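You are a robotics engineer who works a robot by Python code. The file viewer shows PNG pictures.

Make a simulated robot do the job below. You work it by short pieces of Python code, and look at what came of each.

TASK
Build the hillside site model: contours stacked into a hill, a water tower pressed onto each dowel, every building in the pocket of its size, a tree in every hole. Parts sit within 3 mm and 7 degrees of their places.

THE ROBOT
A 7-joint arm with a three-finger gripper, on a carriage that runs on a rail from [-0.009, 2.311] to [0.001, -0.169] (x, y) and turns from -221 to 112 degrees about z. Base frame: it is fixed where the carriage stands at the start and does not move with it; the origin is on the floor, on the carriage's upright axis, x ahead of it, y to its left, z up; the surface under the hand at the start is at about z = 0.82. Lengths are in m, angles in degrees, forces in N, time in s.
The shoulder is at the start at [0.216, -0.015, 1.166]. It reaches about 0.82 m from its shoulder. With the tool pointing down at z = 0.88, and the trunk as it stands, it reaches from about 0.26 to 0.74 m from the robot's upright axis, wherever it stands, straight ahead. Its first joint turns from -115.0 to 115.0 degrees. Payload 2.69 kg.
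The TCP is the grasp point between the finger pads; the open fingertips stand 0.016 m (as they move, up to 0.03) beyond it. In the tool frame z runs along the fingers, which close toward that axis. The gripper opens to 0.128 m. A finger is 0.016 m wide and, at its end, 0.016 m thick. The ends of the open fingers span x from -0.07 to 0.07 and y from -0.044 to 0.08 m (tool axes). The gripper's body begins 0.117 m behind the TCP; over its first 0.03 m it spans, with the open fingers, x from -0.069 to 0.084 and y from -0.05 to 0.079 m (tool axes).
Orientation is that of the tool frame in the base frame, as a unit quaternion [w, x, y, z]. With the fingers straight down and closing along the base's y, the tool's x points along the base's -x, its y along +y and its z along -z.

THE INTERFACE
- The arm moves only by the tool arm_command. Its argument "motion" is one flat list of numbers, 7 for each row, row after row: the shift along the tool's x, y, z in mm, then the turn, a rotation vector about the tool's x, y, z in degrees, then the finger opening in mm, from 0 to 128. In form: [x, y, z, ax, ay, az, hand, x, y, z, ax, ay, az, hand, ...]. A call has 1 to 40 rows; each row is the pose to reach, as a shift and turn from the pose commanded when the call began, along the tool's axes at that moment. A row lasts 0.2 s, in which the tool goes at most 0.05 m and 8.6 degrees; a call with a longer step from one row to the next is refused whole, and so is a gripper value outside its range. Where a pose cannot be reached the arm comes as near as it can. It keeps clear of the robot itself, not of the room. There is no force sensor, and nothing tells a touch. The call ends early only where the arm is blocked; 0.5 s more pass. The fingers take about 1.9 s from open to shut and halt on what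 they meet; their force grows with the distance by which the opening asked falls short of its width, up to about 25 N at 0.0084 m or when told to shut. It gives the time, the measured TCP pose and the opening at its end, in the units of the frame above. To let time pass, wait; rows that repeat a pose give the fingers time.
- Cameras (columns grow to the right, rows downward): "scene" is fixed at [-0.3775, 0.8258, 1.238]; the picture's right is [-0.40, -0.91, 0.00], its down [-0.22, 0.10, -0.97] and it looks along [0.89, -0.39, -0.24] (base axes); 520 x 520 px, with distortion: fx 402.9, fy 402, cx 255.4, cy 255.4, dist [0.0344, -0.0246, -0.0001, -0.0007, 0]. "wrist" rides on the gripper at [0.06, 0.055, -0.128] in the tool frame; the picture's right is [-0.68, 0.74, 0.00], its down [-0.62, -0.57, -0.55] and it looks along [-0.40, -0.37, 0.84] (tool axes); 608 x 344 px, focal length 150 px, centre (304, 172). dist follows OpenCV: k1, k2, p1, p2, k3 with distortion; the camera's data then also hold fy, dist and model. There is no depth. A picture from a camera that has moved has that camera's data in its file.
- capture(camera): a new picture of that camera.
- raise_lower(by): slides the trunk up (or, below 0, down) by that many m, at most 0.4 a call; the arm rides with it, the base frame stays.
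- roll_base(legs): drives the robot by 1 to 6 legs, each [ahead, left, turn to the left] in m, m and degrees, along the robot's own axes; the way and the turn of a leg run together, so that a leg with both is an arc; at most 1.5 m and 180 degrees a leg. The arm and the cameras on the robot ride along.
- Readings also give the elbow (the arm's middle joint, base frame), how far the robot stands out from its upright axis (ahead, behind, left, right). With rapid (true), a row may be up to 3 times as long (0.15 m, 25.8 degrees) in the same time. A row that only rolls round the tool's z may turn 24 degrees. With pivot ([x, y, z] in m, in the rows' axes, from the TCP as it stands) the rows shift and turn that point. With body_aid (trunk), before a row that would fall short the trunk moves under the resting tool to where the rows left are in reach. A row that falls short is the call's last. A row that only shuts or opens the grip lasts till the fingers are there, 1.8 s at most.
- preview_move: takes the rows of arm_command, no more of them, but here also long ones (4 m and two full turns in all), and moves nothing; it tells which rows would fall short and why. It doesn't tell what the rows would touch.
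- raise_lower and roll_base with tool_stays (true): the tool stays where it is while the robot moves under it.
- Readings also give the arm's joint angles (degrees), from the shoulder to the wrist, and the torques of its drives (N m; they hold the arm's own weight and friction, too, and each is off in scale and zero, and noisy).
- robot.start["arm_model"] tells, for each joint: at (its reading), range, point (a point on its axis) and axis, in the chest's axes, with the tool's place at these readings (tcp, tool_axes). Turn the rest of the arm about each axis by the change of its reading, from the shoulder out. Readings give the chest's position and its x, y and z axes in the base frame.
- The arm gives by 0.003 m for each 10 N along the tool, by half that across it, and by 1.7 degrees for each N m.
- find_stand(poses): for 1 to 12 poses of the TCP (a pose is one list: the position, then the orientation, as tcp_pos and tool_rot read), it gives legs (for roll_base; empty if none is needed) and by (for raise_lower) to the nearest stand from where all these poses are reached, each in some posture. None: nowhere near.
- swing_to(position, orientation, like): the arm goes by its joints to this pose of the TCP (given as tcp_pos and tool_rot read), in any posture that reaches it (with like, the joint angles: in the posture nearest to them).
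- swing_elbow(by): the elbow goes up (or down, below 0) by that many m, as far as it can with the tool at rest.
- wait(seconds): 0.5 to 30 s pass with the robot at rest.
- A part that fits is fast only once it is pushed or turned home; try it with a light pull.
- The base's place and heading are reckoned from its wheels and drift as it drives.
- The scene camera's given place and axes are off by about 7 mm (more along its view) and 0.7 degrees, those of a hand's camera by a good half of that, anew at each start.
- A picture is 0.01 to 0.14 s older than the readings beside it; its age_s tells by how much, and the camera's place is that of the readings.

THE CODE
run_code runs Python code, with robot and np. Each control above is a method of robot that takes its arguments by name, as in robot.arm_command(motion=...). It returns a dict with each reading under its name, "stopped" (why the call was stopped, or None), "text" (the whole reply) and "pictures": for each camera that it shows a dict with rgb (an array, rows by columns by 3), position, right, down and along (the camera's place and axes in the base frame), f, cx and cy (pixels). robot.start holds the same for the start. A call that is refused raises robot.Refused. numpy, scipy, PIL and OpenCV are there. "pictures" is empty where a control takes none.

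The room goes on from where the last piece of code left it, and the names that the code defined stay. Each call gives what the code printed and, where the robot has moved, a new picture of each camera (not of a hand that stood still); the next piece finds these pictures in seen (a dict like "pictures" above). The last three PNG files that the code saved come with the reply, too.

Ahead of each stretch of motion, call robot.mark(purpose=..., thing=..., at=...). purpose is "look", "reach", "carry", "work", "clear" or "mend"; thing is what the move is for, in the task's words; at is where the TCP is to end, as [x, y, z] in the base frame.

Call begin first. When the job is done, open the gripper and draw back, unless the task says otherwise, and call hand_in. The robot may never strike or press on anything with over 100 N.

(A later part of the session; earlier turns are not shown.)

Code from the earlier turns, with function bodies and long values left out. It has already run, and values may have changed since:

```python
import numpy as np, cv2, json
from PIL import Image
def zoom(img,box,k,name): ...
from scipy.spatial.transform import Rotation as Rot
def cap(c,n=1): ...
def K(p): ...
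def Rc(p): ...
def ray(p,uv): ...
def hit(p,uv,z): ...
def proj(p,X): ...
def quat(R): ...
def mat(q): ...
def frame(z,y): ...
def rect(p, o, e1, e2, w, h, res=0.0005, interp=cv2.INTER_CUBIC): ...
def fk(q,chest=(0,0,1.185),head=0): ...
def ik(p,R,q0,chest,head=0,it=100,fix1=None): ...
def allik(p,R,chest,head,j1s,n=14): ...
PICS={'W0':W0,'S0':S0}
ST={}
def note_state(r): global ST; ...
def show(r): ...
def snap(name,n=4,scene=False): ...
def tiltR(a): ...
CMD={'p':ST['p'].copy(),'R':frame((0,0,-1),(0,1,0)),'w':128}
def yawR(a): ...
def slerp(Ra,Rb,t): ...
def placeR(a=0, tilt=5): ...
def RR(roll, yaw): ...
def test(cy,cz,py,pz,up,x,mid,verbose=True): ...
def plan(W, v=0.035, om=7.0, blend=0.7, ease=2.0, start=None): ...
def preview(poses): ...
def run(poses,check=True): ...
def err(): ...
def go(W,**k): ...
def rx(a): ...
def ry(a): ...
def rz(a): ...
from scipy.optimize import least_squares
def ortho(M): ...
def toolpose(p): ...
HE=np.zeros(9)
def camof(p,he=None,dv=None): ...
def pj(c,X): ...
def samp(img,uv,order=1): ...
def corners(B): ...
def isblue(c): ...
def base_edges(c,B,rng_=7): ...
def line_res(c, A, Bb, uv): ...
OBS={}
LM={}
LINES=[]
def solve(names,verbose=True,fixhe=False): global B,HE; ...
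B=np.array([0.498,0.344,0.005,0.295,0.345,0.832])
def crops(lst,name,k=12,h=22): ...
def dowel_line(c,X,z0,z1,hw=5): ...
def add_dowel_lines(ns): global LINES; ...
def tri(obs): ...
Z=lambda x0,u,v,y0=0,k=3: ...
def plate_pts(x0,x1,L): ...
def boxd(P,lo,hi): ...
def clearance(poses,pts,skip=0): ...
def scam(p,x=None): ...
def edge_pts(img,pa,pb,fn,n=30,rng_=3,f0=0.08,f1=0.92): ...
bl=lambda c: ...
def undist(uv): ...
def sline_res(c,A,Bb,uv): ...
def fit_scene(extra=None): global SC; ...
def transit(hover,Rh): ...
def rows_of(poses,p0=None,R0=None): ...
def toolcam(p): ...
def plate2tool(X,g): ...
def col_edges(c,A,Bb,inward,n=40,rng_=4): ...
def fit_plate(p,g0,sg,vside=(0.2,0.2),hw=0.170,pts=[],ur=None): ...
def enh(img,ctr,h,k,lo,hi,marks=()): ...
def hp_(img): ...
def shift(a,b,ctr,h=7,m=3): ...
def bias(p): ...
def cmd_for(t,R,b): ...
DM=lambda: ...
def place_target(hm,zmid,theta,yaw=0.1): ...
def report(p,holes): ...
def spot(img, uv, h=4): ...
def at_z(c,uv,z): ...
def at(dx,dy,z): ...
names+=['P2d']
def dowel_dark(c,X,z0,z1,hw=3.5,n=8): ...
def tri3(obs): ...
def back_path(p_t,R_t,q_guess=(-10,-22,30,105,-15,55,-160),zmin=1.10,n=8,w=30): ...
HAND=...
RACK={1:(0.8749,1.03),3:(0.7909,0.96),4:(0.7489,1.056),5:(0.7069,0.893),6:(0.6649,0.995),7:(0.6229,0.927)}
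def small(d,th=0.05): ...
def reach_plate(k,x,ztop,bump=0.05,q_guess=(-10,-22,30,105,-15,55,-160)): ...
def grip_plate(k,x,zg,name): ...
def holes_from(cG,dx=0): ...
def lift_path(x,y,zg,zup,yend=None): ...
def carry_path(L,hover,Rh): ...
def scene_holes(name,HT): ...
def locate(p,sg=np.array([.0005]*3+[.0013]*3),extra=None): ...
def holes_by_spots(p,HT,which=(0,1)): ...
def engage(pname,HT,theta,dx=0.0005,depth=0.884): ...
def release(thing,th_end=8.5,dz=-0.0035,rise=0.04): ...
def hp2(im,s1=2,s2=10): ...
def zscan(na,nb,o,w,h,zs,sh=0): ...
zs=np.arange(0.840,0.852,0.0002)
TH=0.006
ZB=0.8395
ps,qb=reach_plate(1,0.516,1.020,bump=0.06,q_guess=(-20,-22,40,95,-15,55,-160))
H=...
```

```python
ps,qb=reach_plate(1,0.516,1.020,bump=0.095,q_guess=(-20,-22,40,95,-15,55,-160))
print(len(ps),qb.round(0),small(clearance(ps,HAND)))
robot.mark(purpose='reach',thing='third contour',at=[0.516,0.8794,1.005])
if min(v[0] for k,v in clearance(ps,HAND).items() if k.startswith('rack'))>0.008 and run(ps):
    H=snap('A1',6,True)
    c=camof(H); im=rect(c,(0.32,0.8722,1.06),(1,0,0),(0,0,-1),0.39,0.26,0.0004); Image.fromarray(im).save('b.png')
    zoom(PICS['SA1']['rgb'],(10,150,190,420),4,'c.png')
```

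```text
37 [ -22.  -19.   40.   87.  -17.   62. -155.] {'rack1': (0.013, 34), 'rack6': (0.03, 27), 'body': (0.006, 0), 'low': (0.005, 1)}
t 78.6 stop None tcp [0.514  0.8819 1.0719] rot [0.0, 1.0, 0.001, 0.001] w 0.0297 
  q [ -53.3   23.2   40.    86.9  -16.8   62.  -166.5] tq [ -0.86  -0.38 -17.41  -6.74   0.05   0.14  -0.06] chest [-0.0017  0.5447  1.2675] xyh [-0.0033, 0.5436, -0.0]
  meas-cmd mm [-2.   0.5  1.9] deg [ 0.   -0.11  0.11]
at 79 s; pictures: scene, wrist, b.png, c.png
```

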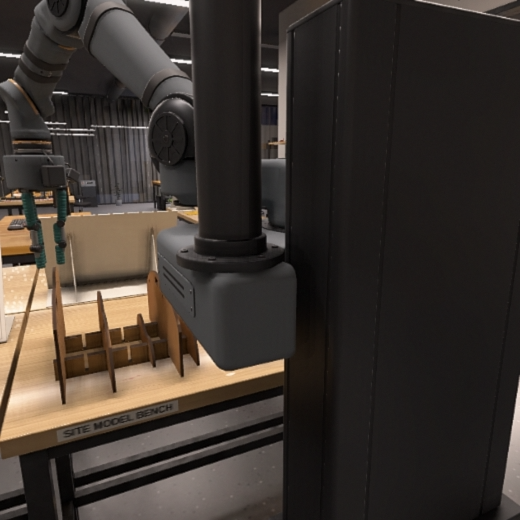

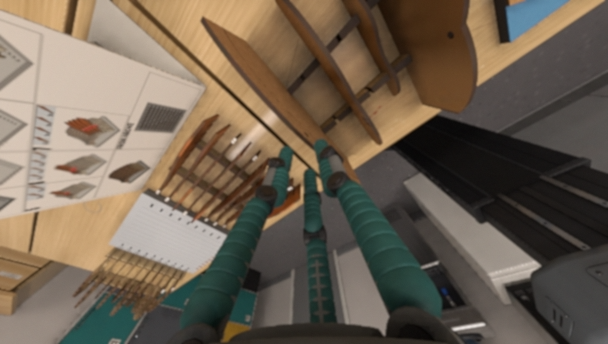

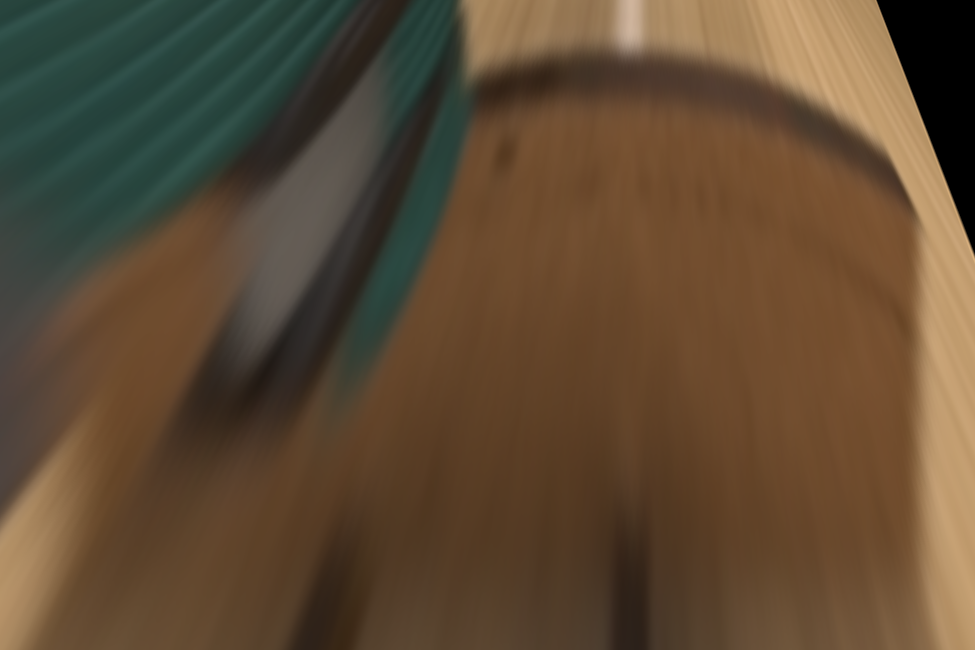

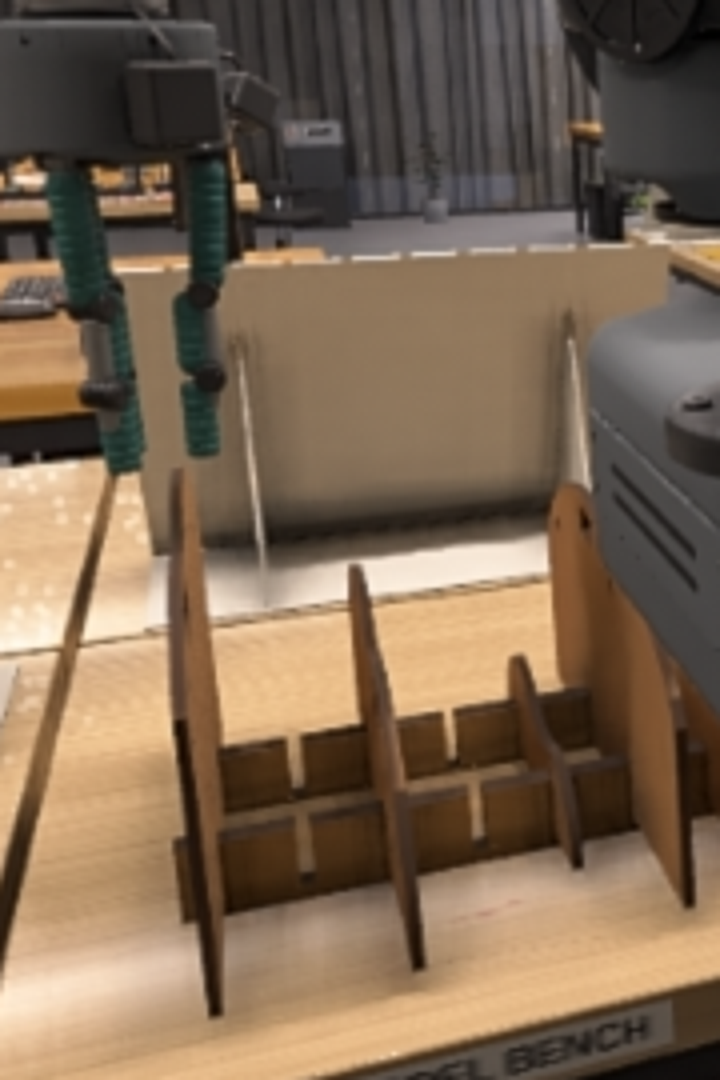

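```python
FLOOR=0.8272
def holes_from(cG,dx=0):
    H_=(np.array([[0.5677+dx,cG['t'][1]-0.003,FLOOR+0.0289],[0.4594+dx,cG['t'][1]-0.003,FLOOR+0.0238]])-cG['t'])@cG['R']; H_[:,1]=0.0025; return H_
grip_plate(1,0.516,1.005,'G1'); del RACK[1]
HT=holes_from(camof(PICS['G1'])); hm=HT.mean(0); print(HT)
PP=plate_pts(-0.173,0.172,0.18)
t,R=place_target(hm,0.9065,6.0)
ps=lift_path(0.516,0.8794,1.005,1.19,0.80); print(len(ps),small(clearance(ps,PP,3)))
robot.mark(purpose='carry',thing='third contour',at=[float(x) for x in t])
if ST['w']>0.011 and min(v[0] for k,v in clearance(ps,PP,3).items() if k.startswith('rack'))>0.012 and run(ps):
    snap('H1',6,True); Image.fromarray(scene_holes('H1',HT)).save('b.png')
    ps=carry_path(0.18,t,R); print(len(ps),small(clearance(ps,PP)),small(clearance(ps,HAND)))
    if min(v[0] for k,v in clearance(ps,PP).items() if k.startswith('rack'))>0.012 and run(ps):
        H=snap('P1a',16); hp=pj(toolcam(H),HT+[0,.0025,0]); locate(H); d=holes_by_spots(H,HT); report(H,HT)
        Image.fromarray(np.hstack([enh(H['rgb'],h,12,24,150,205,hp) for h in hp])).save('a.png')
```

```text
t 80.6 stop None tcp [0.5148 0.8799 1.0045] rot [0.001, 1.0, 0.002, 0.001] w 0.0132 
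  q [ -53.8   24.2   47.6   90.1  -13.1   49.2 -163.1] tq [ -2.8   -0.75 -18.66  -6.27   0.67   0.15   0.16] chest [-0.0015  0.5445  1.2675] xyh [-0.0033, 0.5436, -0.0]
  meas-cmd mm [-1.2  0.5 -0.5] deg [-0.11 -0.11  0.23]
grip pose [0.5155 0.8791 1.0053]
[[ 0.0517  0.0025  0.1493]
 [-0.0566  0.0025  0.1541]]
15 {'rack6': (0.019, 12), 'low': (0.023, 3)}
t 83.9 stop None tcp [0.5146 0.802  1.1957] rot [0.002, 0.866, -0.5, -0.002] w 0.0132 
  q [ -52.8   33.    25.1   82.1  -25.4   86.9 -125.4] tq [ -0.76  -0.83 -15.8   -7.24  -0.17   0.1    0.  ] chest [-0.0027  0.5457  1.265 ] xyh [-0.0033, 0.5436, -0.0]
  meas-cmd mm [-0.4  2.   0.7] deg [-0.08  0.31 -0.  ]
36 {'rack6': (0.013, 10), 'dowel': (0.011, 35), 'low': (0.031, 35)} {'low': (0.007, 35)}
t 91.6 stop None tcp [0.4676 0.3449 0.9203] rot [0.47, 0.524, 0.53, 0.474] w 0.0132 
  q [ -25.8  118.2   99.4   90.8   57.5  100.3 -131.3] tq [ -1.47  -0.07 -15.7    0.16  -0.84   1.27  -0.02] chest [-0.0009  0.5444  1.2672] xyh [-0.0033, 0.5436, -0.0]
  meas-cmd mm [1.3 1.3 0.4] deg [-0.08  0.3   0.48]
  locate [0. 0. 0.] [0. 0. 0.] cost 0.0 [0, 1, 2, 0]
  spot 0 [286.1 101.9] 38 [-0.7  1.   0. ]
  spot 1 [325.6 145.1] 36 [-1.8  0.6 -0. ]
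  hole-dowel mm L [ 0.1  1.8 11.1] R [0.5 1.9 9.6] tcp [0.4666 0.3443 0.9194]
at 92 s; pictures: scene, wrist, b.png, a.png
```

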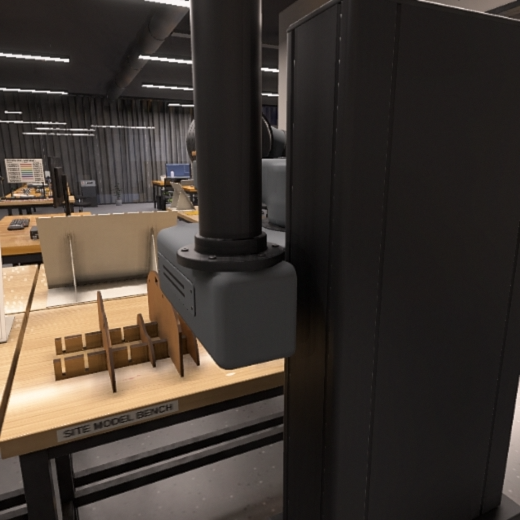

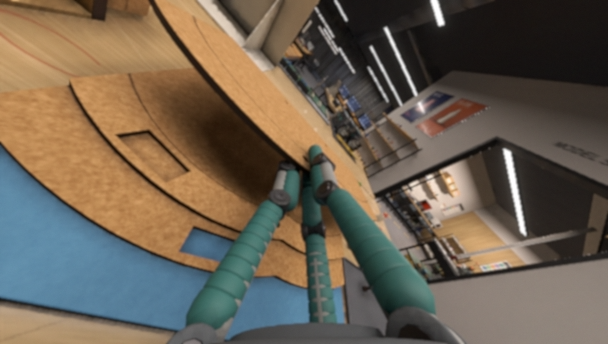

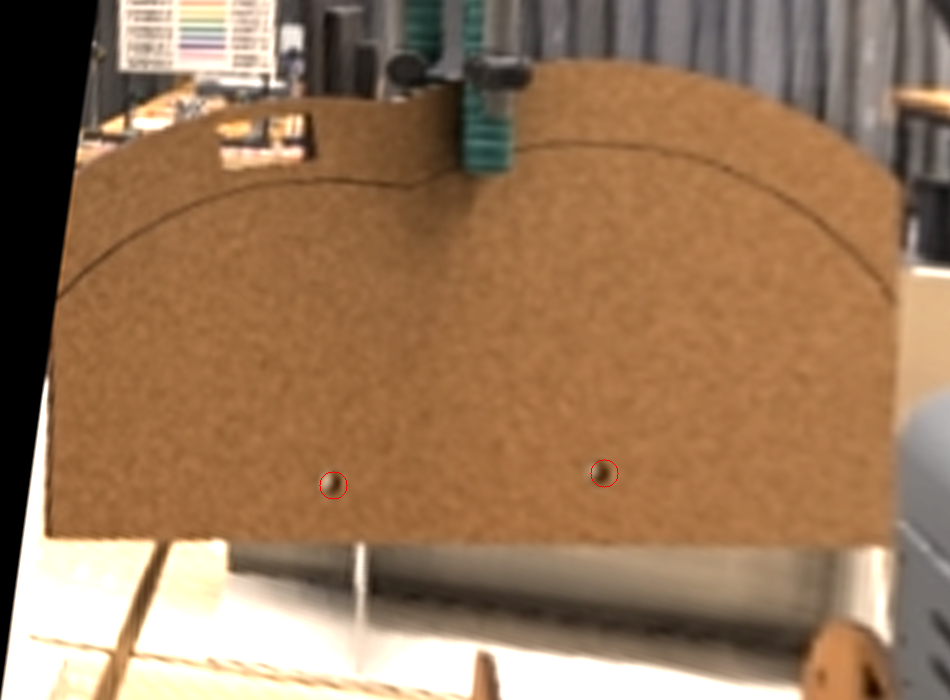

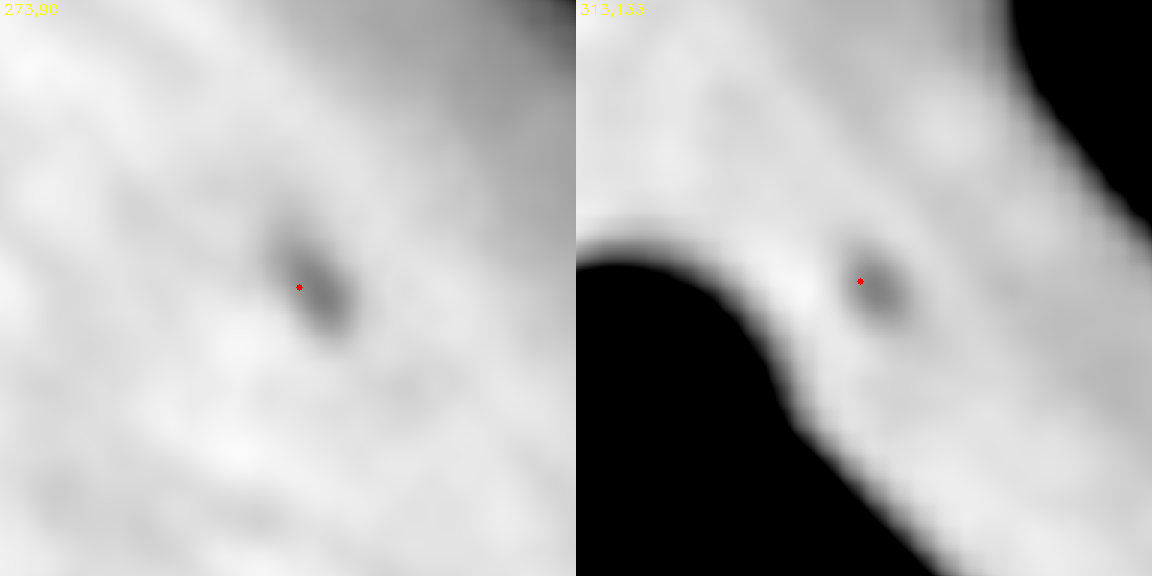

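```python
HT=HT+d*0.85; report(H,HT)
engage('P1a',HT,6.0,dx=0.0003,depth=0.883)
H=snap('P1b',6); locate(H); report(H,HT)
crops([(H['rgb'],u,[]) for u in (hp[0],hp[1],hp[0])],'a.png',k=10,h=20)
```

```text
hole-dowel mm L [ 0.2  0.7 11.7] R [ 0.6  0.8 10.3] tcp [0.4666 0.3443 0.9194]
t 93.1 stop None tcp [0.4672 0.3446 0.899 ] rot [0.486, 0.515, 0.513, 0.486] w 0.0132 
  q [ -22.7  116.2  107.    82.4   54.6  104.3 -132. ] tq [ -1.79  -0.06 -11.37   1.25  -0.36  -0.79   0.09] chest [-0.002   0.5437  1.2678] xyh [-0.0033, 0.5436, -0.0]
  meas-cmd mm [1.1 0.6 2.8] deg [ 0.02 -2.5   0.21]
  locate [-0.31 -0.   -0.03] [ 0.    0.01 -0.01] cost 1.0 [0, 8, 0, 0]
  hole-dowel mm L [ 0.6 -1.4 -1. ] R [-0.3 -1.3 -2.7] tcp [0.4659 0.344  0.8985]
at 93 s; pictures: scene, wrist, a.png
```

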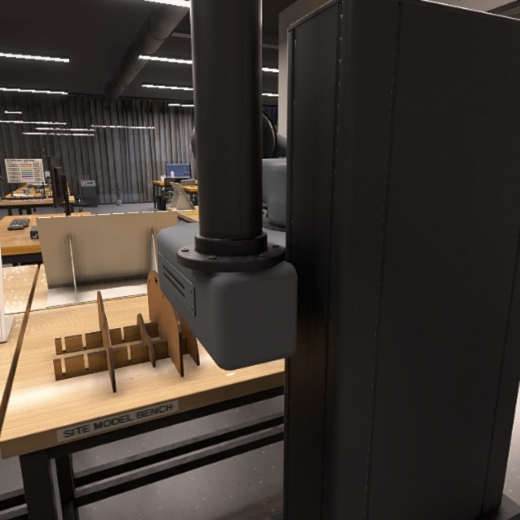

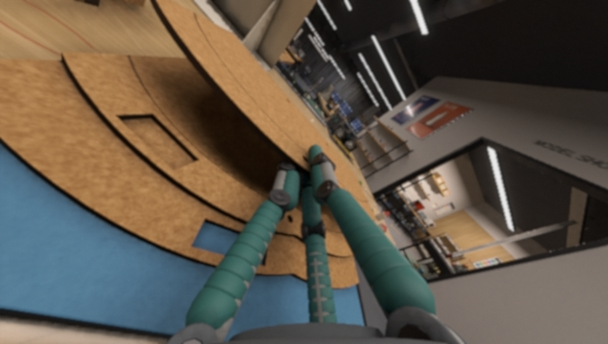

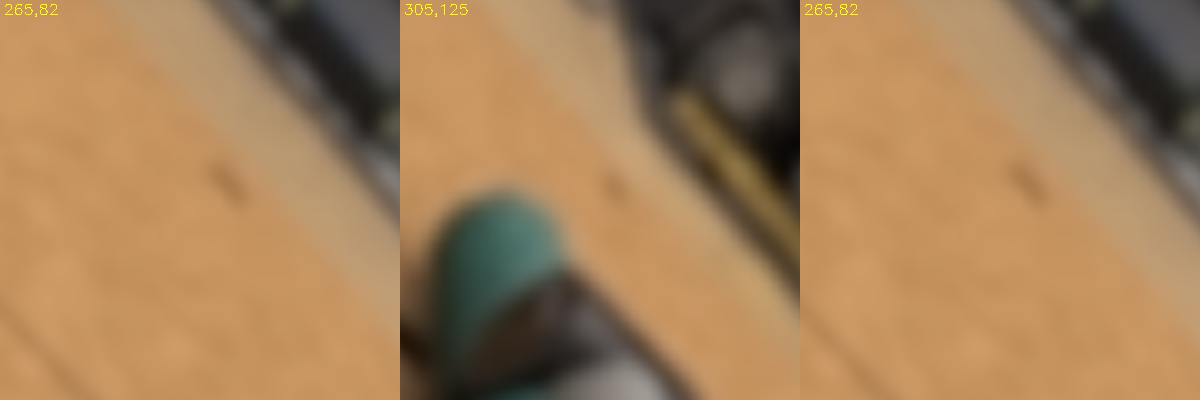

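```python
def ol(pts,c0,r0): a=np.array(pts,float); return np.c_[(a[:,0]-c0)*.0004,(r0-a[:,1])*.0004]
OUT={1:ol([(43,155),(100,130),(200,100),(290,88),(360,90),(424,72),(500,56),(570,47),(650,50),(750,75),(830,103),(889,131)],466,696),
2:ol([(43,245),(120,210),(200,184),(280,171),(360,174),(400,160),(470,138),(570,130),(650,135),(750,160),(830,190),(889,222)],466,696),
3:ol([(57,266),(130,222),(200,192),(300,172),(400,173),(460,155),(520,135),(610,128),(700,135),(800,175),(860,212),(905,245)],481,616),
4:ol([(57,300),(130,240),(220,195),(320,180),(410,187),(460,168),(520,150),(600,143),(700,158),(800,207),(860,260),(895,300)],473,542)}
XB=0.6436; YC=0.3454
def layer_at(x,y,nl):
    u=y-YC; v=XB-x; k=0
    if abs(u)>0.170 or v<0: return -1
    for j in range(1,nl+1):
        if v<np.interp(u,OUT[j][:,0],OUT[j][:,1],left=0,right=0): k=j
    return k
def corky(im): 
    im=im.astype(float); return ((im[...,0]>im[...,1]*1.15)&(im[...,1]>im[...,2]*1.15)&(im[...,0]>45)).mean()
def matches(cn,cr,nl,nl_ref=None,hs=0.009,m=0.005,step=0.012,res=0.0005,thr=0.6):
    out=[]; nl_ref=nl if nl_ref is None else nl_ref
    for x in np.arange(0.392,0.64,step):
        for y in np.arange(0.187,0.51,step):
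            ks={layer_at(x+a*(hs+.002),y+b*hs,n) for a in(-1,1) for b in(-1,1) for n in (nl,nl_ref)}
            if len(ks)>1 or min(ks)<1: continue
            z=ZB+0.0003+TH*min(ks); X=np.array([x,y,z]); ok=True
            for c in (cn,cr):
                u=pj(c,X)[0]
                if (X-c['position'])@c['along']<0.03 or not(15<u[0]<593 and 12<u[1]<332): ok=False
            if not ok: continue
            e=hs+m+0.004
            a=rect(cr,(x+e,y+e,z),(0,-1,0),(-1,0,0),2*e,2*e,res); b=rect(cn,(x+e,y+e,z),(0,-1,0),(-1,0,0),2*e,2*e,res)
            n=a.shape[0]; k1=int(round((e-hs)/res)); k2=int(round(0.004/res))
            if corky(a[k1:-k1,k1:-k1])<0.97 or corky(b[k1:-k1,k1:-k1])<0.97: continue
            A=hp2(a,1.5,5)[k1:-k1,k1:-k1]; Bm=hp2(b,1.5,5)[k2:-k2,k2:-k2]
            M=cv2.matchTemplate(Bm,A,cv2.TM_CCOEFF_NORMED); i,j=np.unravel_index(np.argmax(M),M.shape)
            if M[i,j]<thr or i in(0,M.shape[0]-1) or j in(0,M.shape[1]-1): continue
            g=np.array([M[i+1,j]-M[i-1,j],M[i,j+1]-M[i,j-1]])/2; hxy=(M[i+1,j+1]+M[i-1,j-1]-M[i+1,j-1]-M[i-1,j+1])/4
            Hs=-np.array([[M[i+1,j]+M[i-1,j]-2*M[i,j],hxy],[hxy,M[i,j+1]+M[i,j-1]-2*M[i,j]]])
            if np.linalg.eigvalsh(Hs).min()<0.004: continue
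            dd=np.linalg.solve(Hs,g); sh=(np.array([i,j])+dd-(M.shape[0]-1)/2)*res
            out.append((*X,*pj(cn,X-[sh[0],sh[1],0])[0]))
    return np.array(out).reshape(-1,5)
def locate2(p,refs,nl,sg=np.array([.0005]*3+[.0013]*3),use_base=True,verbose=True):
    p['dv']=p.get('dv',np.zeros(6))*0; 
    Ms=[matches(camof(p),camof(PICS[r]),nl,k) for r,k in refs]; M=np.vstack(Ms)
    def ex(c):
        if len(M)<3: return np.zeros(1)
        r=((pj(c,M[:,:3])-M[:,3:])/0.3).ravel(); return np.sign(r)*np.sqrt(np.log1p(r*r))*np.sqrt(min(1,12/len(M)))
    locate(p,sg,ex)
    if len(M) and verbose: print('  matches',[len(m) for m in Ms],'median px',np.median(np.abs(pj(camof(p),M[:,:3])-M[:,3:]),0).round(2))
for n,z0 in (('R4',0.858),('P4c',0.866)):
    OBS[n]=base_edges(camof(PICS[n]),B,5); names.append(n)
    for k in ('dR','dL'):
        o=dowel_dark(camof(PICS[n]),LM[k],z0,0.886)
        if len(o)>=2: LINES.append((n,k,o)); print(n,k,line_res(camof(PICS[n]),LM[k],LM[k]-[0,0,.05],o).round(2))
solve(names,False); print(HE[:3]*1e3,np.degrees(HE[3:6]),LM,B)
for n in ('P1a','P1b'):
    locate2(PICS[n],[('R4',2),('R2',1),('P4a',1),('P4c',1)],2); 
    tc=toolcam(PICS[n]); c=camof(PICS[n])
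    for i,u in enumerate({'P1a':[(286.1,101.9),(325.6,145.1)],'P1b':[(287.8,100.3),(326.3,143.4)]}[n]):
        uv,a=spot(PICS[n]['rgb'],u); X=at_z(tc,uv,HT[i,2]); Xw=c['t']+c['R']@X; print(n,uv.round(1),round(a),(X*1e3).round(1),((Xw-LM[('dL','dR')[i]])*1e3).round(1))
```

```text
R4 dR [-0.04 -0.05 -0.03 -0.01 -0.   -0.01 -0.04 -0.05]
R4 dL [-0.11 -0.08 -0.08 -0.06 -0.01 -0.02 -0.06 -0.05]
P4c dR [ 0.05  0.08  0.08  0.05  0.04  0.03  0.   -0.01]
P4c dL [ 0.    0.03  0.04 -0.01 -0.03  0.01  0.05  0.06]
[ 3.0628 -1.3678 -0.4482] [-0.1776 -0.2409 -0.3493] {'dR': array([0.6201, 0.2872, 0.8955]), 'dL': array([0.6148, 0.3956, 0.8944])} [0.4983 0.3454 0.0016 0.2907 0.3411 0.8393]
  locate [0.39 0.04 0.85] [ 0.07 -0.04 -0.08] cost 33.6 [0, 0, 2, 0]
  matches [65, 6, 9, 6] median px [0.48 0.23]
P1a [286.1 101.9] 38 [ 51.1   6.  149.3] [ 0.9  1.  15.5]
P1a [325.6 145.1] 36 [-58.4   5.6 154.1] [ 1.2 -0.  13.6]
  locate [-0.36 -0.15  0.95] [ 0.06 -0.   -0.05] cost 39.8 [0, 8, 0, 0]
  matches [38, 5, 6, 6] median px [0.62 0.29]
P1b [287.8 100.2] 52 [ 51.    9.8 149.3] [ 0.9 -1.3  6.6]
P1b [326.5 143.9] 37 [-57.5   8.5 154.1] [-0.1 -1.4  3.5]
at 93 s; pictures: none, as the robot has not moved
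```

```python
p0=CMD['p'].copy(); R=CMD['R']; print(p0); z0=p0[2]
robot.mark(purpose='mend',thing='third contour',at=[float(p0[0]),float(p0[1]+.0013),float(z0)])
run([at(0,0,z0+.007),at(0,0.8,z0+.013),at(0,1.3,z0+.014),at(0.7,1.3,z0+.011),at(-0.5,1.3,z0+.008),at(0,1.3,z0+.004),at(0,1.3,z0)])
H=snap('P1c',6); locate2(H,[('R4',2)],2); report(H,HT)
crops([(H['rgb'],u,[]) for u in (hp[0],hp[1],hp[0])],'a.png',k=10,h=20)
```

```text
[0.4661 0.344  0.8962]
t 95.0 stop None tcp [0.4669 0.3458 0.8988] rot [0.486, 0.513, 0.513, 0.487] w 0.0132 
  q [ -22.7  116.2  107.    82.6   54.5  104.2 -132.3] tq [ -1.16  -0.27 -11.13   0.48  -0.1   -0.53   0.16] chest [-0.002   0.5438  1.2678] xyh [-0.0033, 0.5436, -0.0]
  meas-cmd mm [0.8 0.5 2.6] deg [-0.03 -2.67  0.38]
  locate [-0.61 -0.77  0.93] [ 0.05  0.02 -0.08] cost 33.1 [0, 9, 0, 0]
  matches [35] median px [0.31 0.14]
  hole-dowel mm L [0.2 0.1 0.3] R [-0.4  0.2 -1.2] tcp [0.4657 0.3451 0.8996]
at 95 s; pictures: scene, wrist, a.png
```

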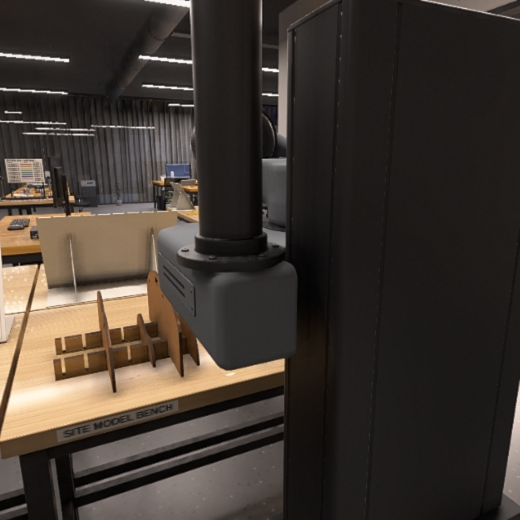

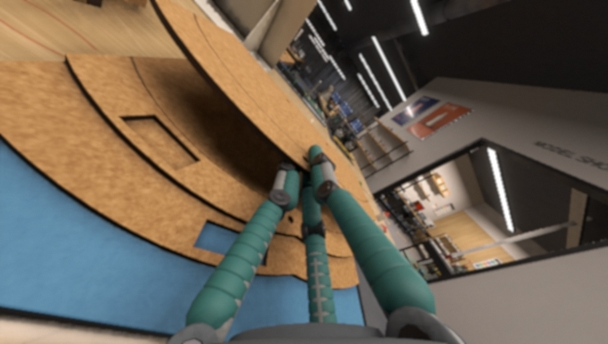

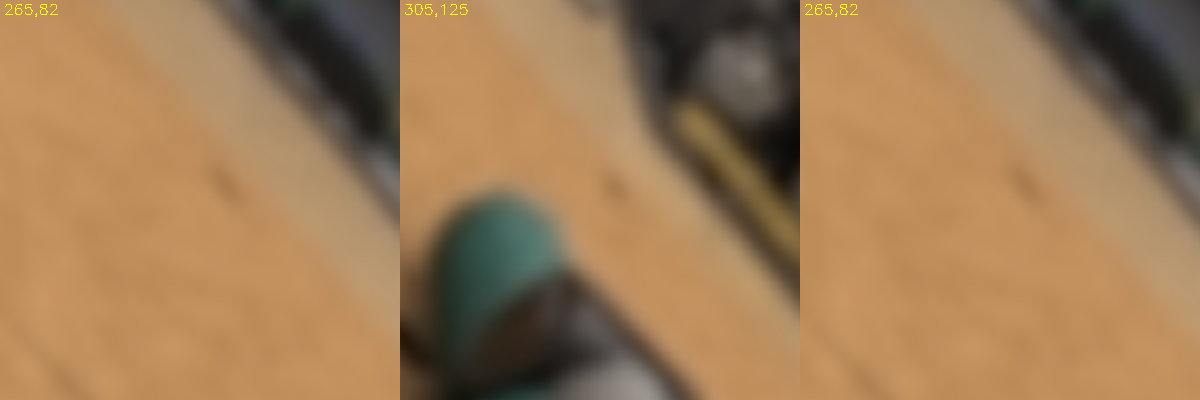

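```python
def sub_match(a,b,k1,k2,thr=0.55):
    A=hp2(a,1.5,5)[k1:-k1,k1:-k1]; Bm=hp2(b,1.5,5)[k2:-k2,k2:-k2]
    M=cv2.matchTemplate(Bm,A,cv2.TM_CCOEFF_NORMED); i,j=np.unravel_index(np.argmax(M),M.shape)
    if M[i,j]<thr or i in(0,M.shape[0]-1) or j in(0,M.shape[1]-1): return None
    g=np.array([M[i+1,j]-M[i-1,j],M[i,j+1]-M[i,j-1]])/2; hxy=(M[i+1,j+1]+M[i-1,j-1]-M[i+1,j-1]-M[i-1,j+1])/4
    Hs=-np.array([[M[i+1,j]+M[i-1,j]-2*M[i,j],hxy],[hxy,M[i,j+1]+M[i,j-1]-2*M[i,j]]])
    if np.linalg.eigvalsh(Hs).min()<0.002: return None
    return np.array([i,j])+np.linalg.solve(Hs,g)-(M.shape[0]-1)/2
def inhand(ref,new,yface,k,grip,verbose=True):
    # ref: picture(s) with the contour at rest in the rack; returns map rack point -> tool frame in picture new
    cG=camof(PICS[grip]); tc=toolcam(PICS[new]); x=np.zeros(6); res_=0.0007
    def T(X,x): return ((X-cG['t'])@cG['R'])@Rot.from_rotvec(x[3:]).as_matrix().T+x[:3]
    for it in range(3):
        Ms=[]
        for rn in ref:
            cr=camof(PICS[rn])
            for xx in np.arange(0.53,0.68,0.008):
                for zz in np.arange(0.86,1.09,0.008):
                    top=FLOOR+min(np.interp(xx-0.5155+d,OUT[k][:,0],OUT[k][:,1],left=0,right=0) for d in(-.01,.01))
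                    if zz>top-0.012: continue
                    X=np.array([xx,yface,zz]); Xt=T(X,x); u1=pj(cr,X)[0]; u2=pj(tc,Xt)[0]
                    if min(u1[1],u2[1])<9: continue
                    # homography patch in the new picture's pixels
                    q=np.array([X,X+[.01,0,0],X+[0,0,.01],X+[.01,0,.01]]); Hm=cv2.getPerspectiveTransform(pj(tc,T(q,x)).astype(np.float32),pj(cr,q).astype(np.float32))
                    A_=np.array([[1/3,0,u2[0]-11],[0,1/3,u2[1]-11],[0,0,1.]])
                    a=cv2.warpPerspective(cr['rgb'],Hm@A_,(67,67),flags=cv2.INTER_CUBIC|cv2.WARP_INVERSE_MAP); b=cv2.warpPerspective(tc['rgb'],A_,(67,67),flags=cv2.INTER_CUBIC|cv2.WARP_INVERSE_MAP)
                    if corky(a[15:-15,15:-15])<0.98 or corky(b[15:-15,15:-15])<0.98 or b[15:-15,15:-15,0].std()>9: continue
                    sh=sub_match(a,b,19,8)
                    if sh is not None: Ms.append((*X,u2[0]+sh[1]/3,u2[1]+sh[0]/3))
        M=np.array(Ms)
        def res(x):
            r=((pj(tc,T(M[:,:3],x))-M[:,3:])/0.25).ravel()
            return np.r_[x/np.array([.002,.003,.002,.03,.02,.02]),np.sign(r)*np.sqrt(np.log1p(r*r))*np.sqrt(min(1,20/len(M)))]
        r=least_squares(res,x,x_scale=1e-3); x=r.x
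    sd=np.sqrt(np.diag(np.linalg.inv(r.jac.T@r.jac)))
    Hh=T(np.array([[0.5677,yface+.003,FLOOR+0.0289],[0.4594,yface+.003,FLOOR+0.0238]]),x)
    if verbose: print(ref,new,len(M),'z',M[:,2].min().round(3),'t',(x[:3]*1e3).round(1),'r',np.degrees(x[3:]).round(2),'sd',(sd[:3]*1e3).round(1),np.degrees(sd[3:]).round(2),'med',np.median(np.abs(pj(tc,T(M[:,:3],x))-M[:,3:])).round(2),(Hh*1e3).round(1).tolist())
    return Hh
for n in ('G1','H1','P1a','P1c'): inhand(['A1','G4','A4'],n,0.8722,3,'G1')
for n in ('P1a','P1c'): inhand(['G1'],n,0.8722,3,'G1')
for n in ('P4a','P4c'): inhand(['A4','V4'],n,0.7464,2,'G4')
```

```text
['A1', 'G4', 'A4'] G1 601 z 0.86 t [ 1.3 -0.4  0.4] r [-0.19 -0.14  0.14] sd [0.1 0.3 0.5] [0.17 0.12 0.16] med 0.25 [[52.6, 4.0, 149.8], [-55.7, 3.4, 154.3]]
['A1', 'G4', 'A4'] H1 586 z 0.86 t [ 1.4 -0.3  0. ] r [ 0.18 -0.52  0.06] sd [0.2 0.3 0.5] [0.19 0.14 0.16] med 0.28 [[51.8, 3.1, 149.8], [-56.6, 2.6, 153.6]]
['A1', 'G4', 'A4'] P1a 567 z 0.86 t [ 1.5 -0.3  0.1] r [ 0.42 -0.62 -0.01] sd [0.2 0.3 0.5] [0.19 0.14 0.16] med 0.27 [[51.6, 2.5, 150.0], [-56.8, 2.1, 153.6]]
['A1', 'G4', 'A4'] P1c 581 z 0.86 t [ 1.4 -0.7  0.4] r [-0.98 -0.44  0.24] sd [0.2 0.3 0.5] [0.19 0.14 0.16] med 0.28 [[52.0, 5.9, 150.1], [-56.4, 5.2, 154.0]]
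['G1'] P1a 271 z 0.86 t [ 0.2  0.2 -0.1] r [ 0.62 -0.42 -0.14] sd [0.1 0.2 0.4] [0.14 0.11 0.12] med 0.12 [[50.8, 2.3, 149.6], [-57.5, 2.1, 153.6]]
['G1'] P1c 266 z 0.86 t [ 0.2 -0.1 -0.1] r [-0.77 -0.37  0.03] sd [0.1 0.2 0.4] [0.14 0.11 0.12] med 0.12 [[51.0, 5.7, 149.6], [-57.4, 5.4, 153.6]]
['A4', 'V4'] P4a 403 z 0.86 t [-0.7 -0.4 -0.2] r [ 0.44  0.27 -0.  ] sd [0.2 0.4 0.6] [0.17 0.14 0.17] med 0.37 [[53.6, 2.1, 178.2], [-54.7, 2.0, 184.2]]
['A4', 'V4'] P4c 482 z 0.86 t [-0.7 -0.4  0.1] r [-0.28  0.37 -0.11] sd [0.2 0.4 0.6] [0.18 0.14 0.19] med 0.46 [[53.8, 4.3, 178.4], [-54.4, 4.4, 184.5]]
at 95 s; pictures: none, as the robot has not moved
```

```python
HT=np.array([[0.0511,0.003,0.1500],[-0.0573,0.0027,0.1537]]); hm=HT.mean(0); report(PICS['P1c'],HT)
p0=CMD['p'].copy(); R0_=CMD['R']; z0=p0[2]
def piv(a,dx,dy,z):
    R=rz(a)@R0_; p=p0+R0_@hm-R@hm; return (np.array([p[0]+dx*1e-3,p[1]+dy*1e-3,z]),R,0)
robot.mark(purpose='mend',thing='third contour',at=[float(x) for x in piv(.85,0,0,z0)[0]])
run([piv(0,0,0,z0+.007),piv(.5,0,0,z0+.013),piv(.85,0,0,z0+.014),piv(.85,1.0,0,z0+.0105),piv(.85,-1.0,0,z0+.0085),piv(.85,0,0,z0+.005),piv(.85,0,0,z0)])
H=snap('P1d',6); locate2(H,[('R4',2)],2); report(H,HT)
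crops([(H['rgb'],u,[]) for u in (hp[0],hp[1],hp[0])],'a.png',k=10,h=20)
```

```text
hole-dowel mm L [0.9 0.6 0.1] R [-0.8  0.5 -1.7] tcp [0.4657 0.3451 0.8996]
t 96.7 stop None tcp [0.4668 0.3432 0.8967] rot [0.474, 0.516, 0.525, 0.484] w 0.0132 
  q [ -22.1  115.6  105.6   83.3   54.8  101.9 -130.4] tq [ -2.2   -0.3  -13.32   1.2   -0.76   0.3    0.1 ] chest [-0.0029  0.5453  1.2667] xyh [-0.0033, 0.5436, -0.0]
  meas-cmd mm [0.7 0.2 0.5] deg [ 0.03 -0.95  0.56]
  locate [-0.66 -0.82  0.92] [ 0.04  0.02 -0.1 ] cost 36.3 [0, 9, 0, 0]
  matches [33] median px [0.41 0.23]
  hole-dowel mm L [-0.   0.3 -5.7] R [ 0.1  0.4 -7.7] tcp [0.4659 0.3422 0.8982]
at 97 s; pictures: scene, wrist, a.png
```

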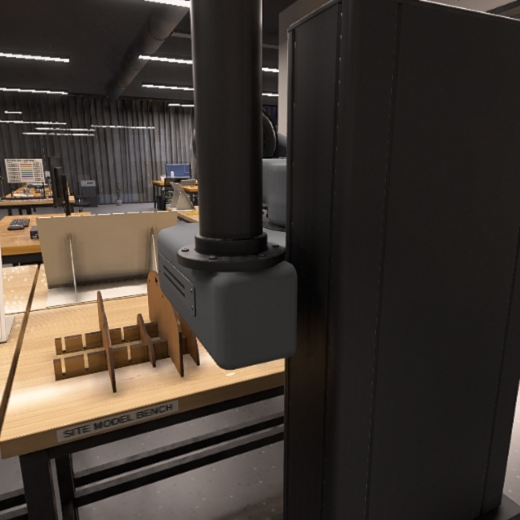

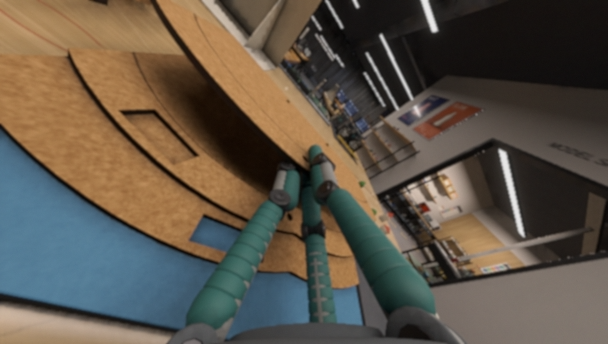

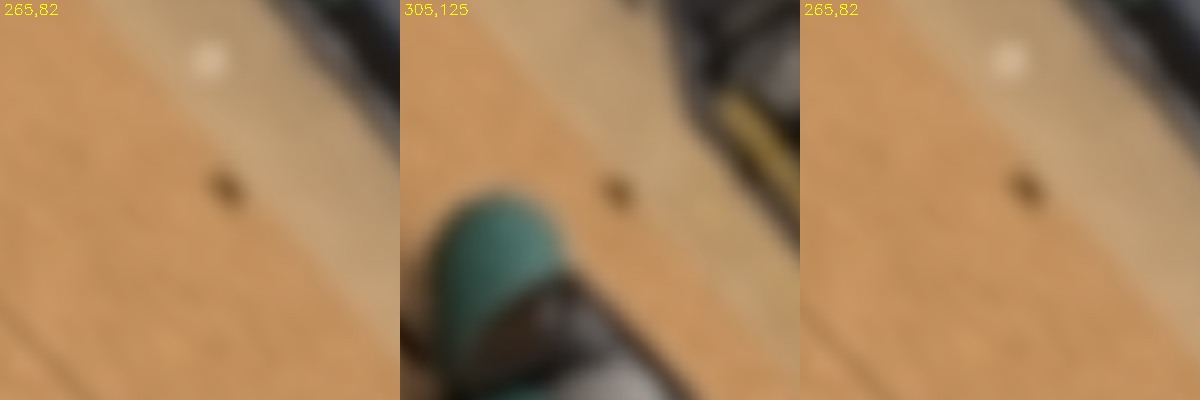

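```python
def slide(hm,dtheta,zend,dx=0,dy=0):
    p0=CMD['p'].copy(); R0_=CMD['R']; R=ry(-dtheta)@R0_; p=p0+R0_@hm-R@hm+[dx,dy,0]
    return go([(p-[0,0,0.001],R,0,0.003),([p[0],p[1],zend],R,0)],v=0.007,ease=1,blend=0.3)
robot.mark(purpose='carry',thing='third contour',at=[0.466,0.343,0.8805])
slide(hm,1.7,0.8805)
H=snap('P1e',6); locate2(H,[('R4',2)],2); report(H,HT)
zoom(H['rgb'],(150,0,450,250),4,'a.png')
```

```text
t 97.9 stop None tcp [0.4658 0.3431 0.8831] rot [0.484, 0.508, 0.513, 0.494] w 0.0132 
  q [ -19.4  113.8  111.2   76.6   52.2  105.  -130.5] tq [ -2.6   -0.23 -11.57   1.56  -0.72  -0.26   0.02] chest [-0.0032  0.5453  1.2667] xyh [-0.0033, 0.5436, -0.0]
  meas-cmd mm [-0.   0.1  2.6] deg [ 0.26 -1.54  0.32]
  locate [ 0.06 -0.36  0.81] [ 0.03  0.03 -0.05] cost 42.7 [0, 7, 1, 0]
  matches [23] median px [0.52 0.51]
  hole-dowel mm L [ -0.1   0.3 -14.1] R [ -0.2   0.4 -16.4] tcp [0.4655 0.3427 0.8836]
at 98 s; pictures: scene, wrist, a.png
```

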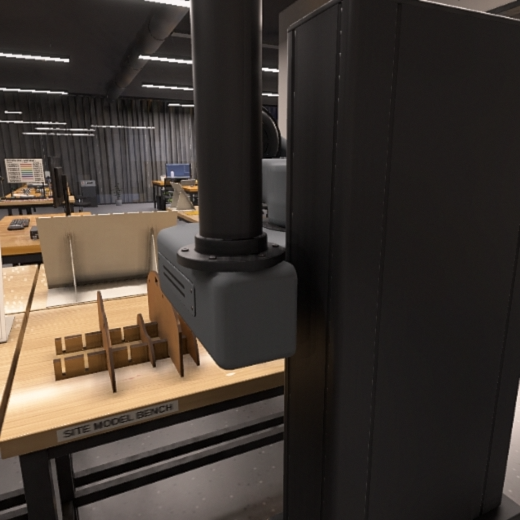

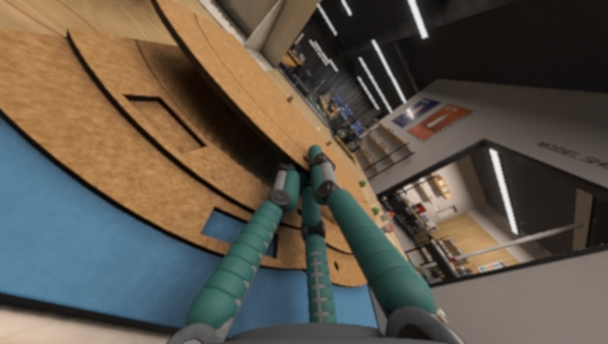

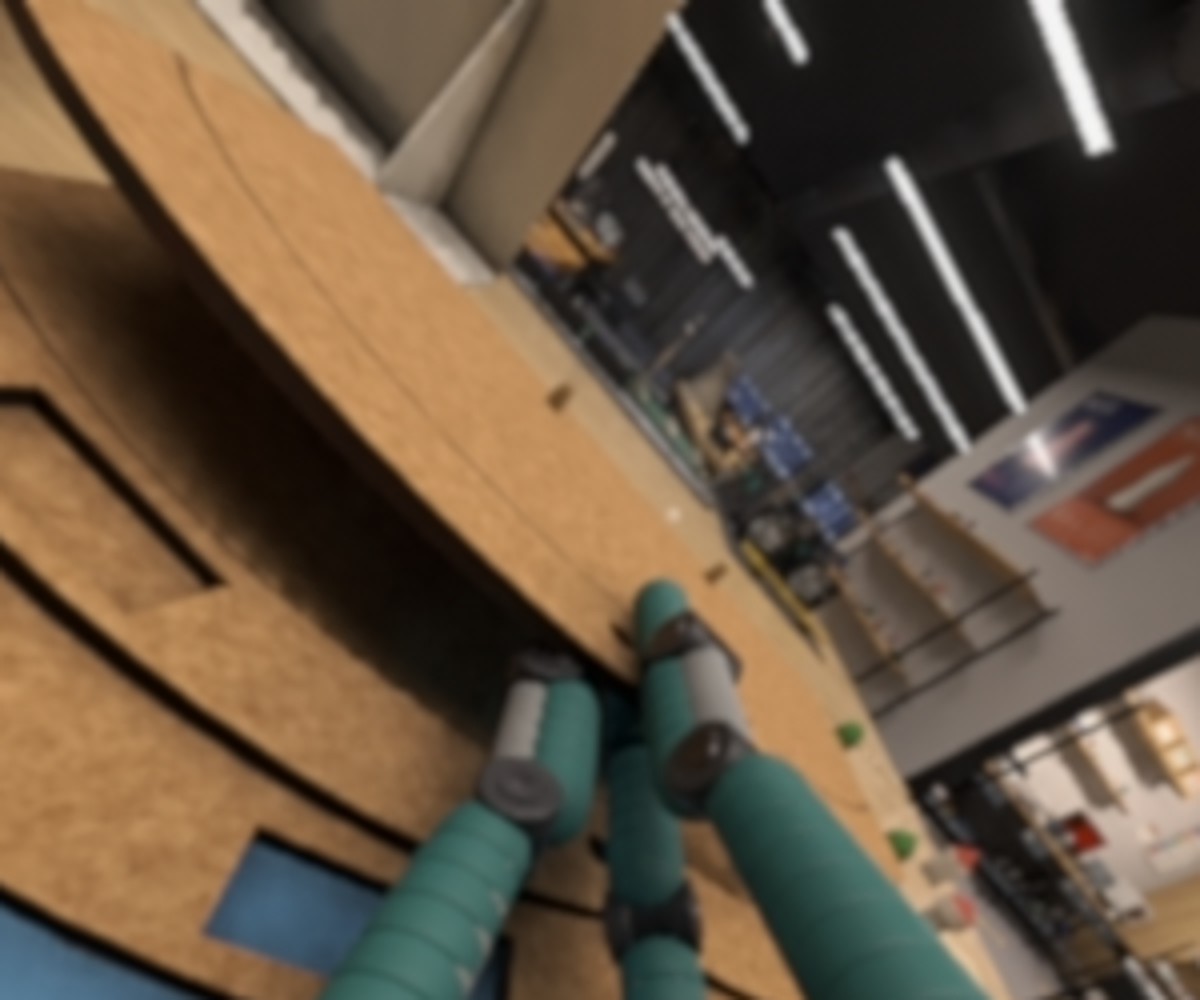

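```python
p1=CMD['p']+[-0.0016,0,0]
run([(p1,CMD['R'],0),(p1,CMD['R'],0)])
H=snap('P1f',6); locate2(H,[('R4',2)],2); report(H,HT)
zoom(H['rgb'],(150,0,450,250),4,'a.png')
```

```text
t 98.4 stop None tcp [0.4657 0.3431 0.8832] rot [0.484, 0.509, 0.513, 0.494] w 0.0132 
  q [ -19.4  114.   111.    76.9   52.2  104.9 -130.6] tq [ -1.09   0.45 -11.51   1.39  -1.08  -0.34   0.01] chest [-0.0007  0.5436  1.2684] xyh [-0.0033, 0.5436, -0.0]
  meas-cmd mm [1.5 0.1 2.7] deg [ 0.31 -1.48  0.26]
  locate [ 0.12 -0.34  0.53] [ 0.02  0.01 -0.06] cost 42.3 [0, 7, 1, 0]
  matches [23] median px [0.49 0.43]
  hole-dowel mm L [ -0.    0.2 -14.4] R [ -0.2   0.3 -16.8] tcp [0.4655 0.3427 0.8834]
at 98 s; pictures: scene, wrist, a.png
```

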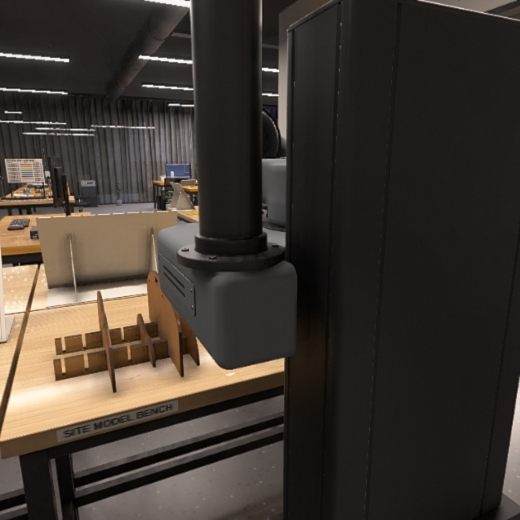

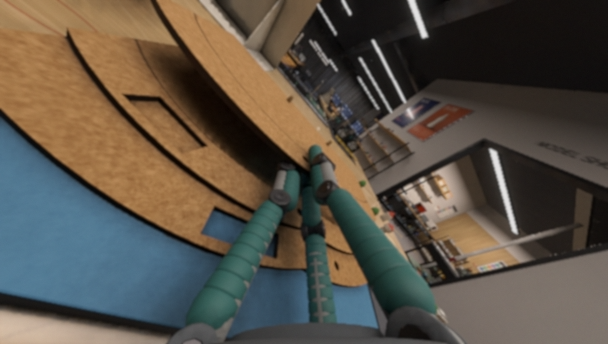

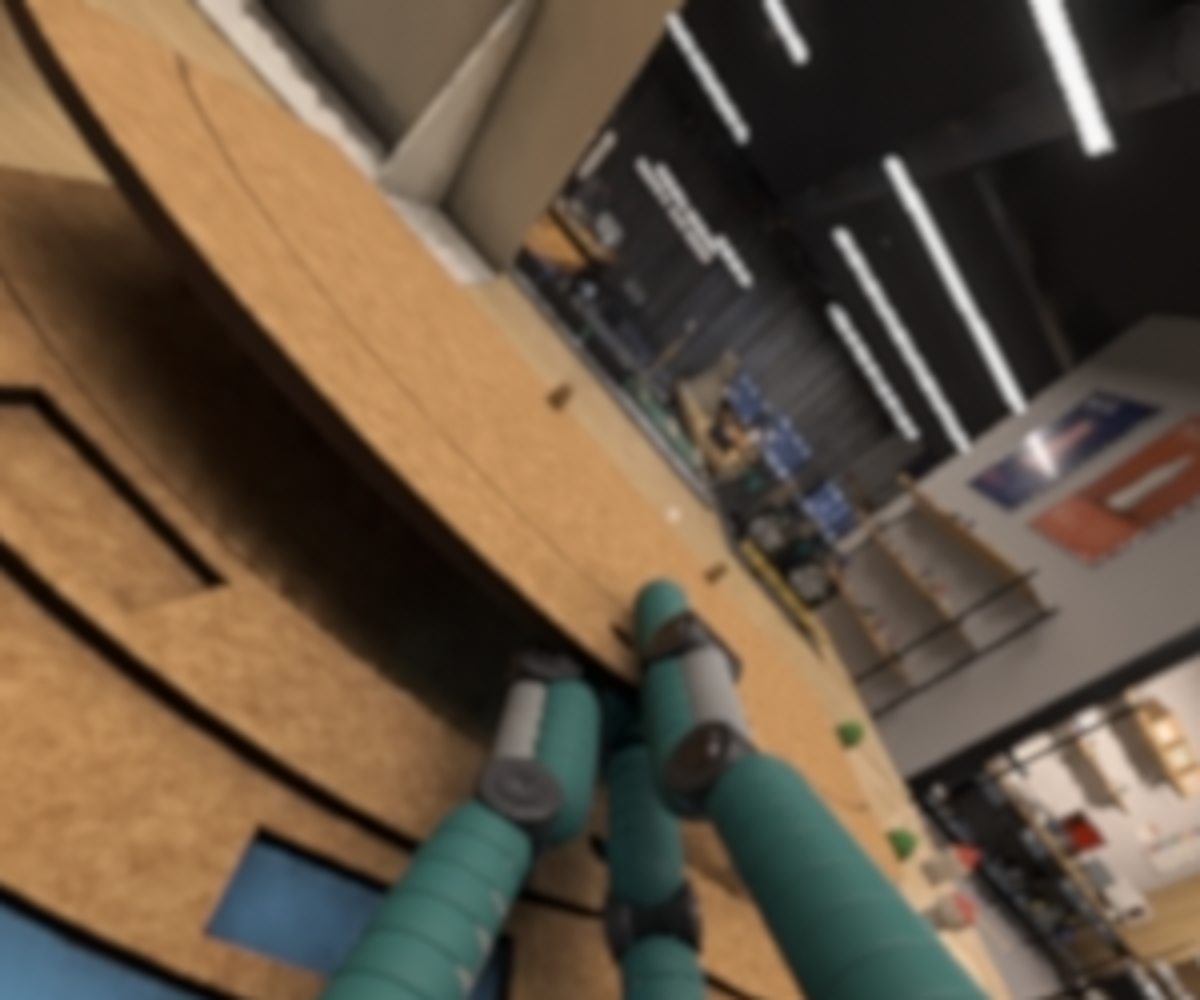

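```python
robot.mark(purpose='clear',thing='third contour',at=[float(x) for x in CMD['p']])
run([(CMD['p'],CMD['R'],24)])
H=snap('P1g',6)
zoom(H['rgb'],(150,0,450,250),4,'a.png')
```

```text
t 99.0 stop None tcp [0.4643 0.3439 0.881 ] rot [0.479, 0.513, 0.518, 0.489] w 0.0239 
  q [ -19.5  114.3  110.5   77.6   52.7  103.4 -130.3] tq [ -1.7    0.38 -14.32   0.15  -0.26   1.15   0.05] chest [-0.002   0.5442  1.2677] xyh [-0.0033, 0.5437, -0.0]
  meas-cmd mm [0.1 0.9 0.5] deg [ 0.25 -0.39  0.32]
at 99 s; pictures: scene, wrist, a.png
```

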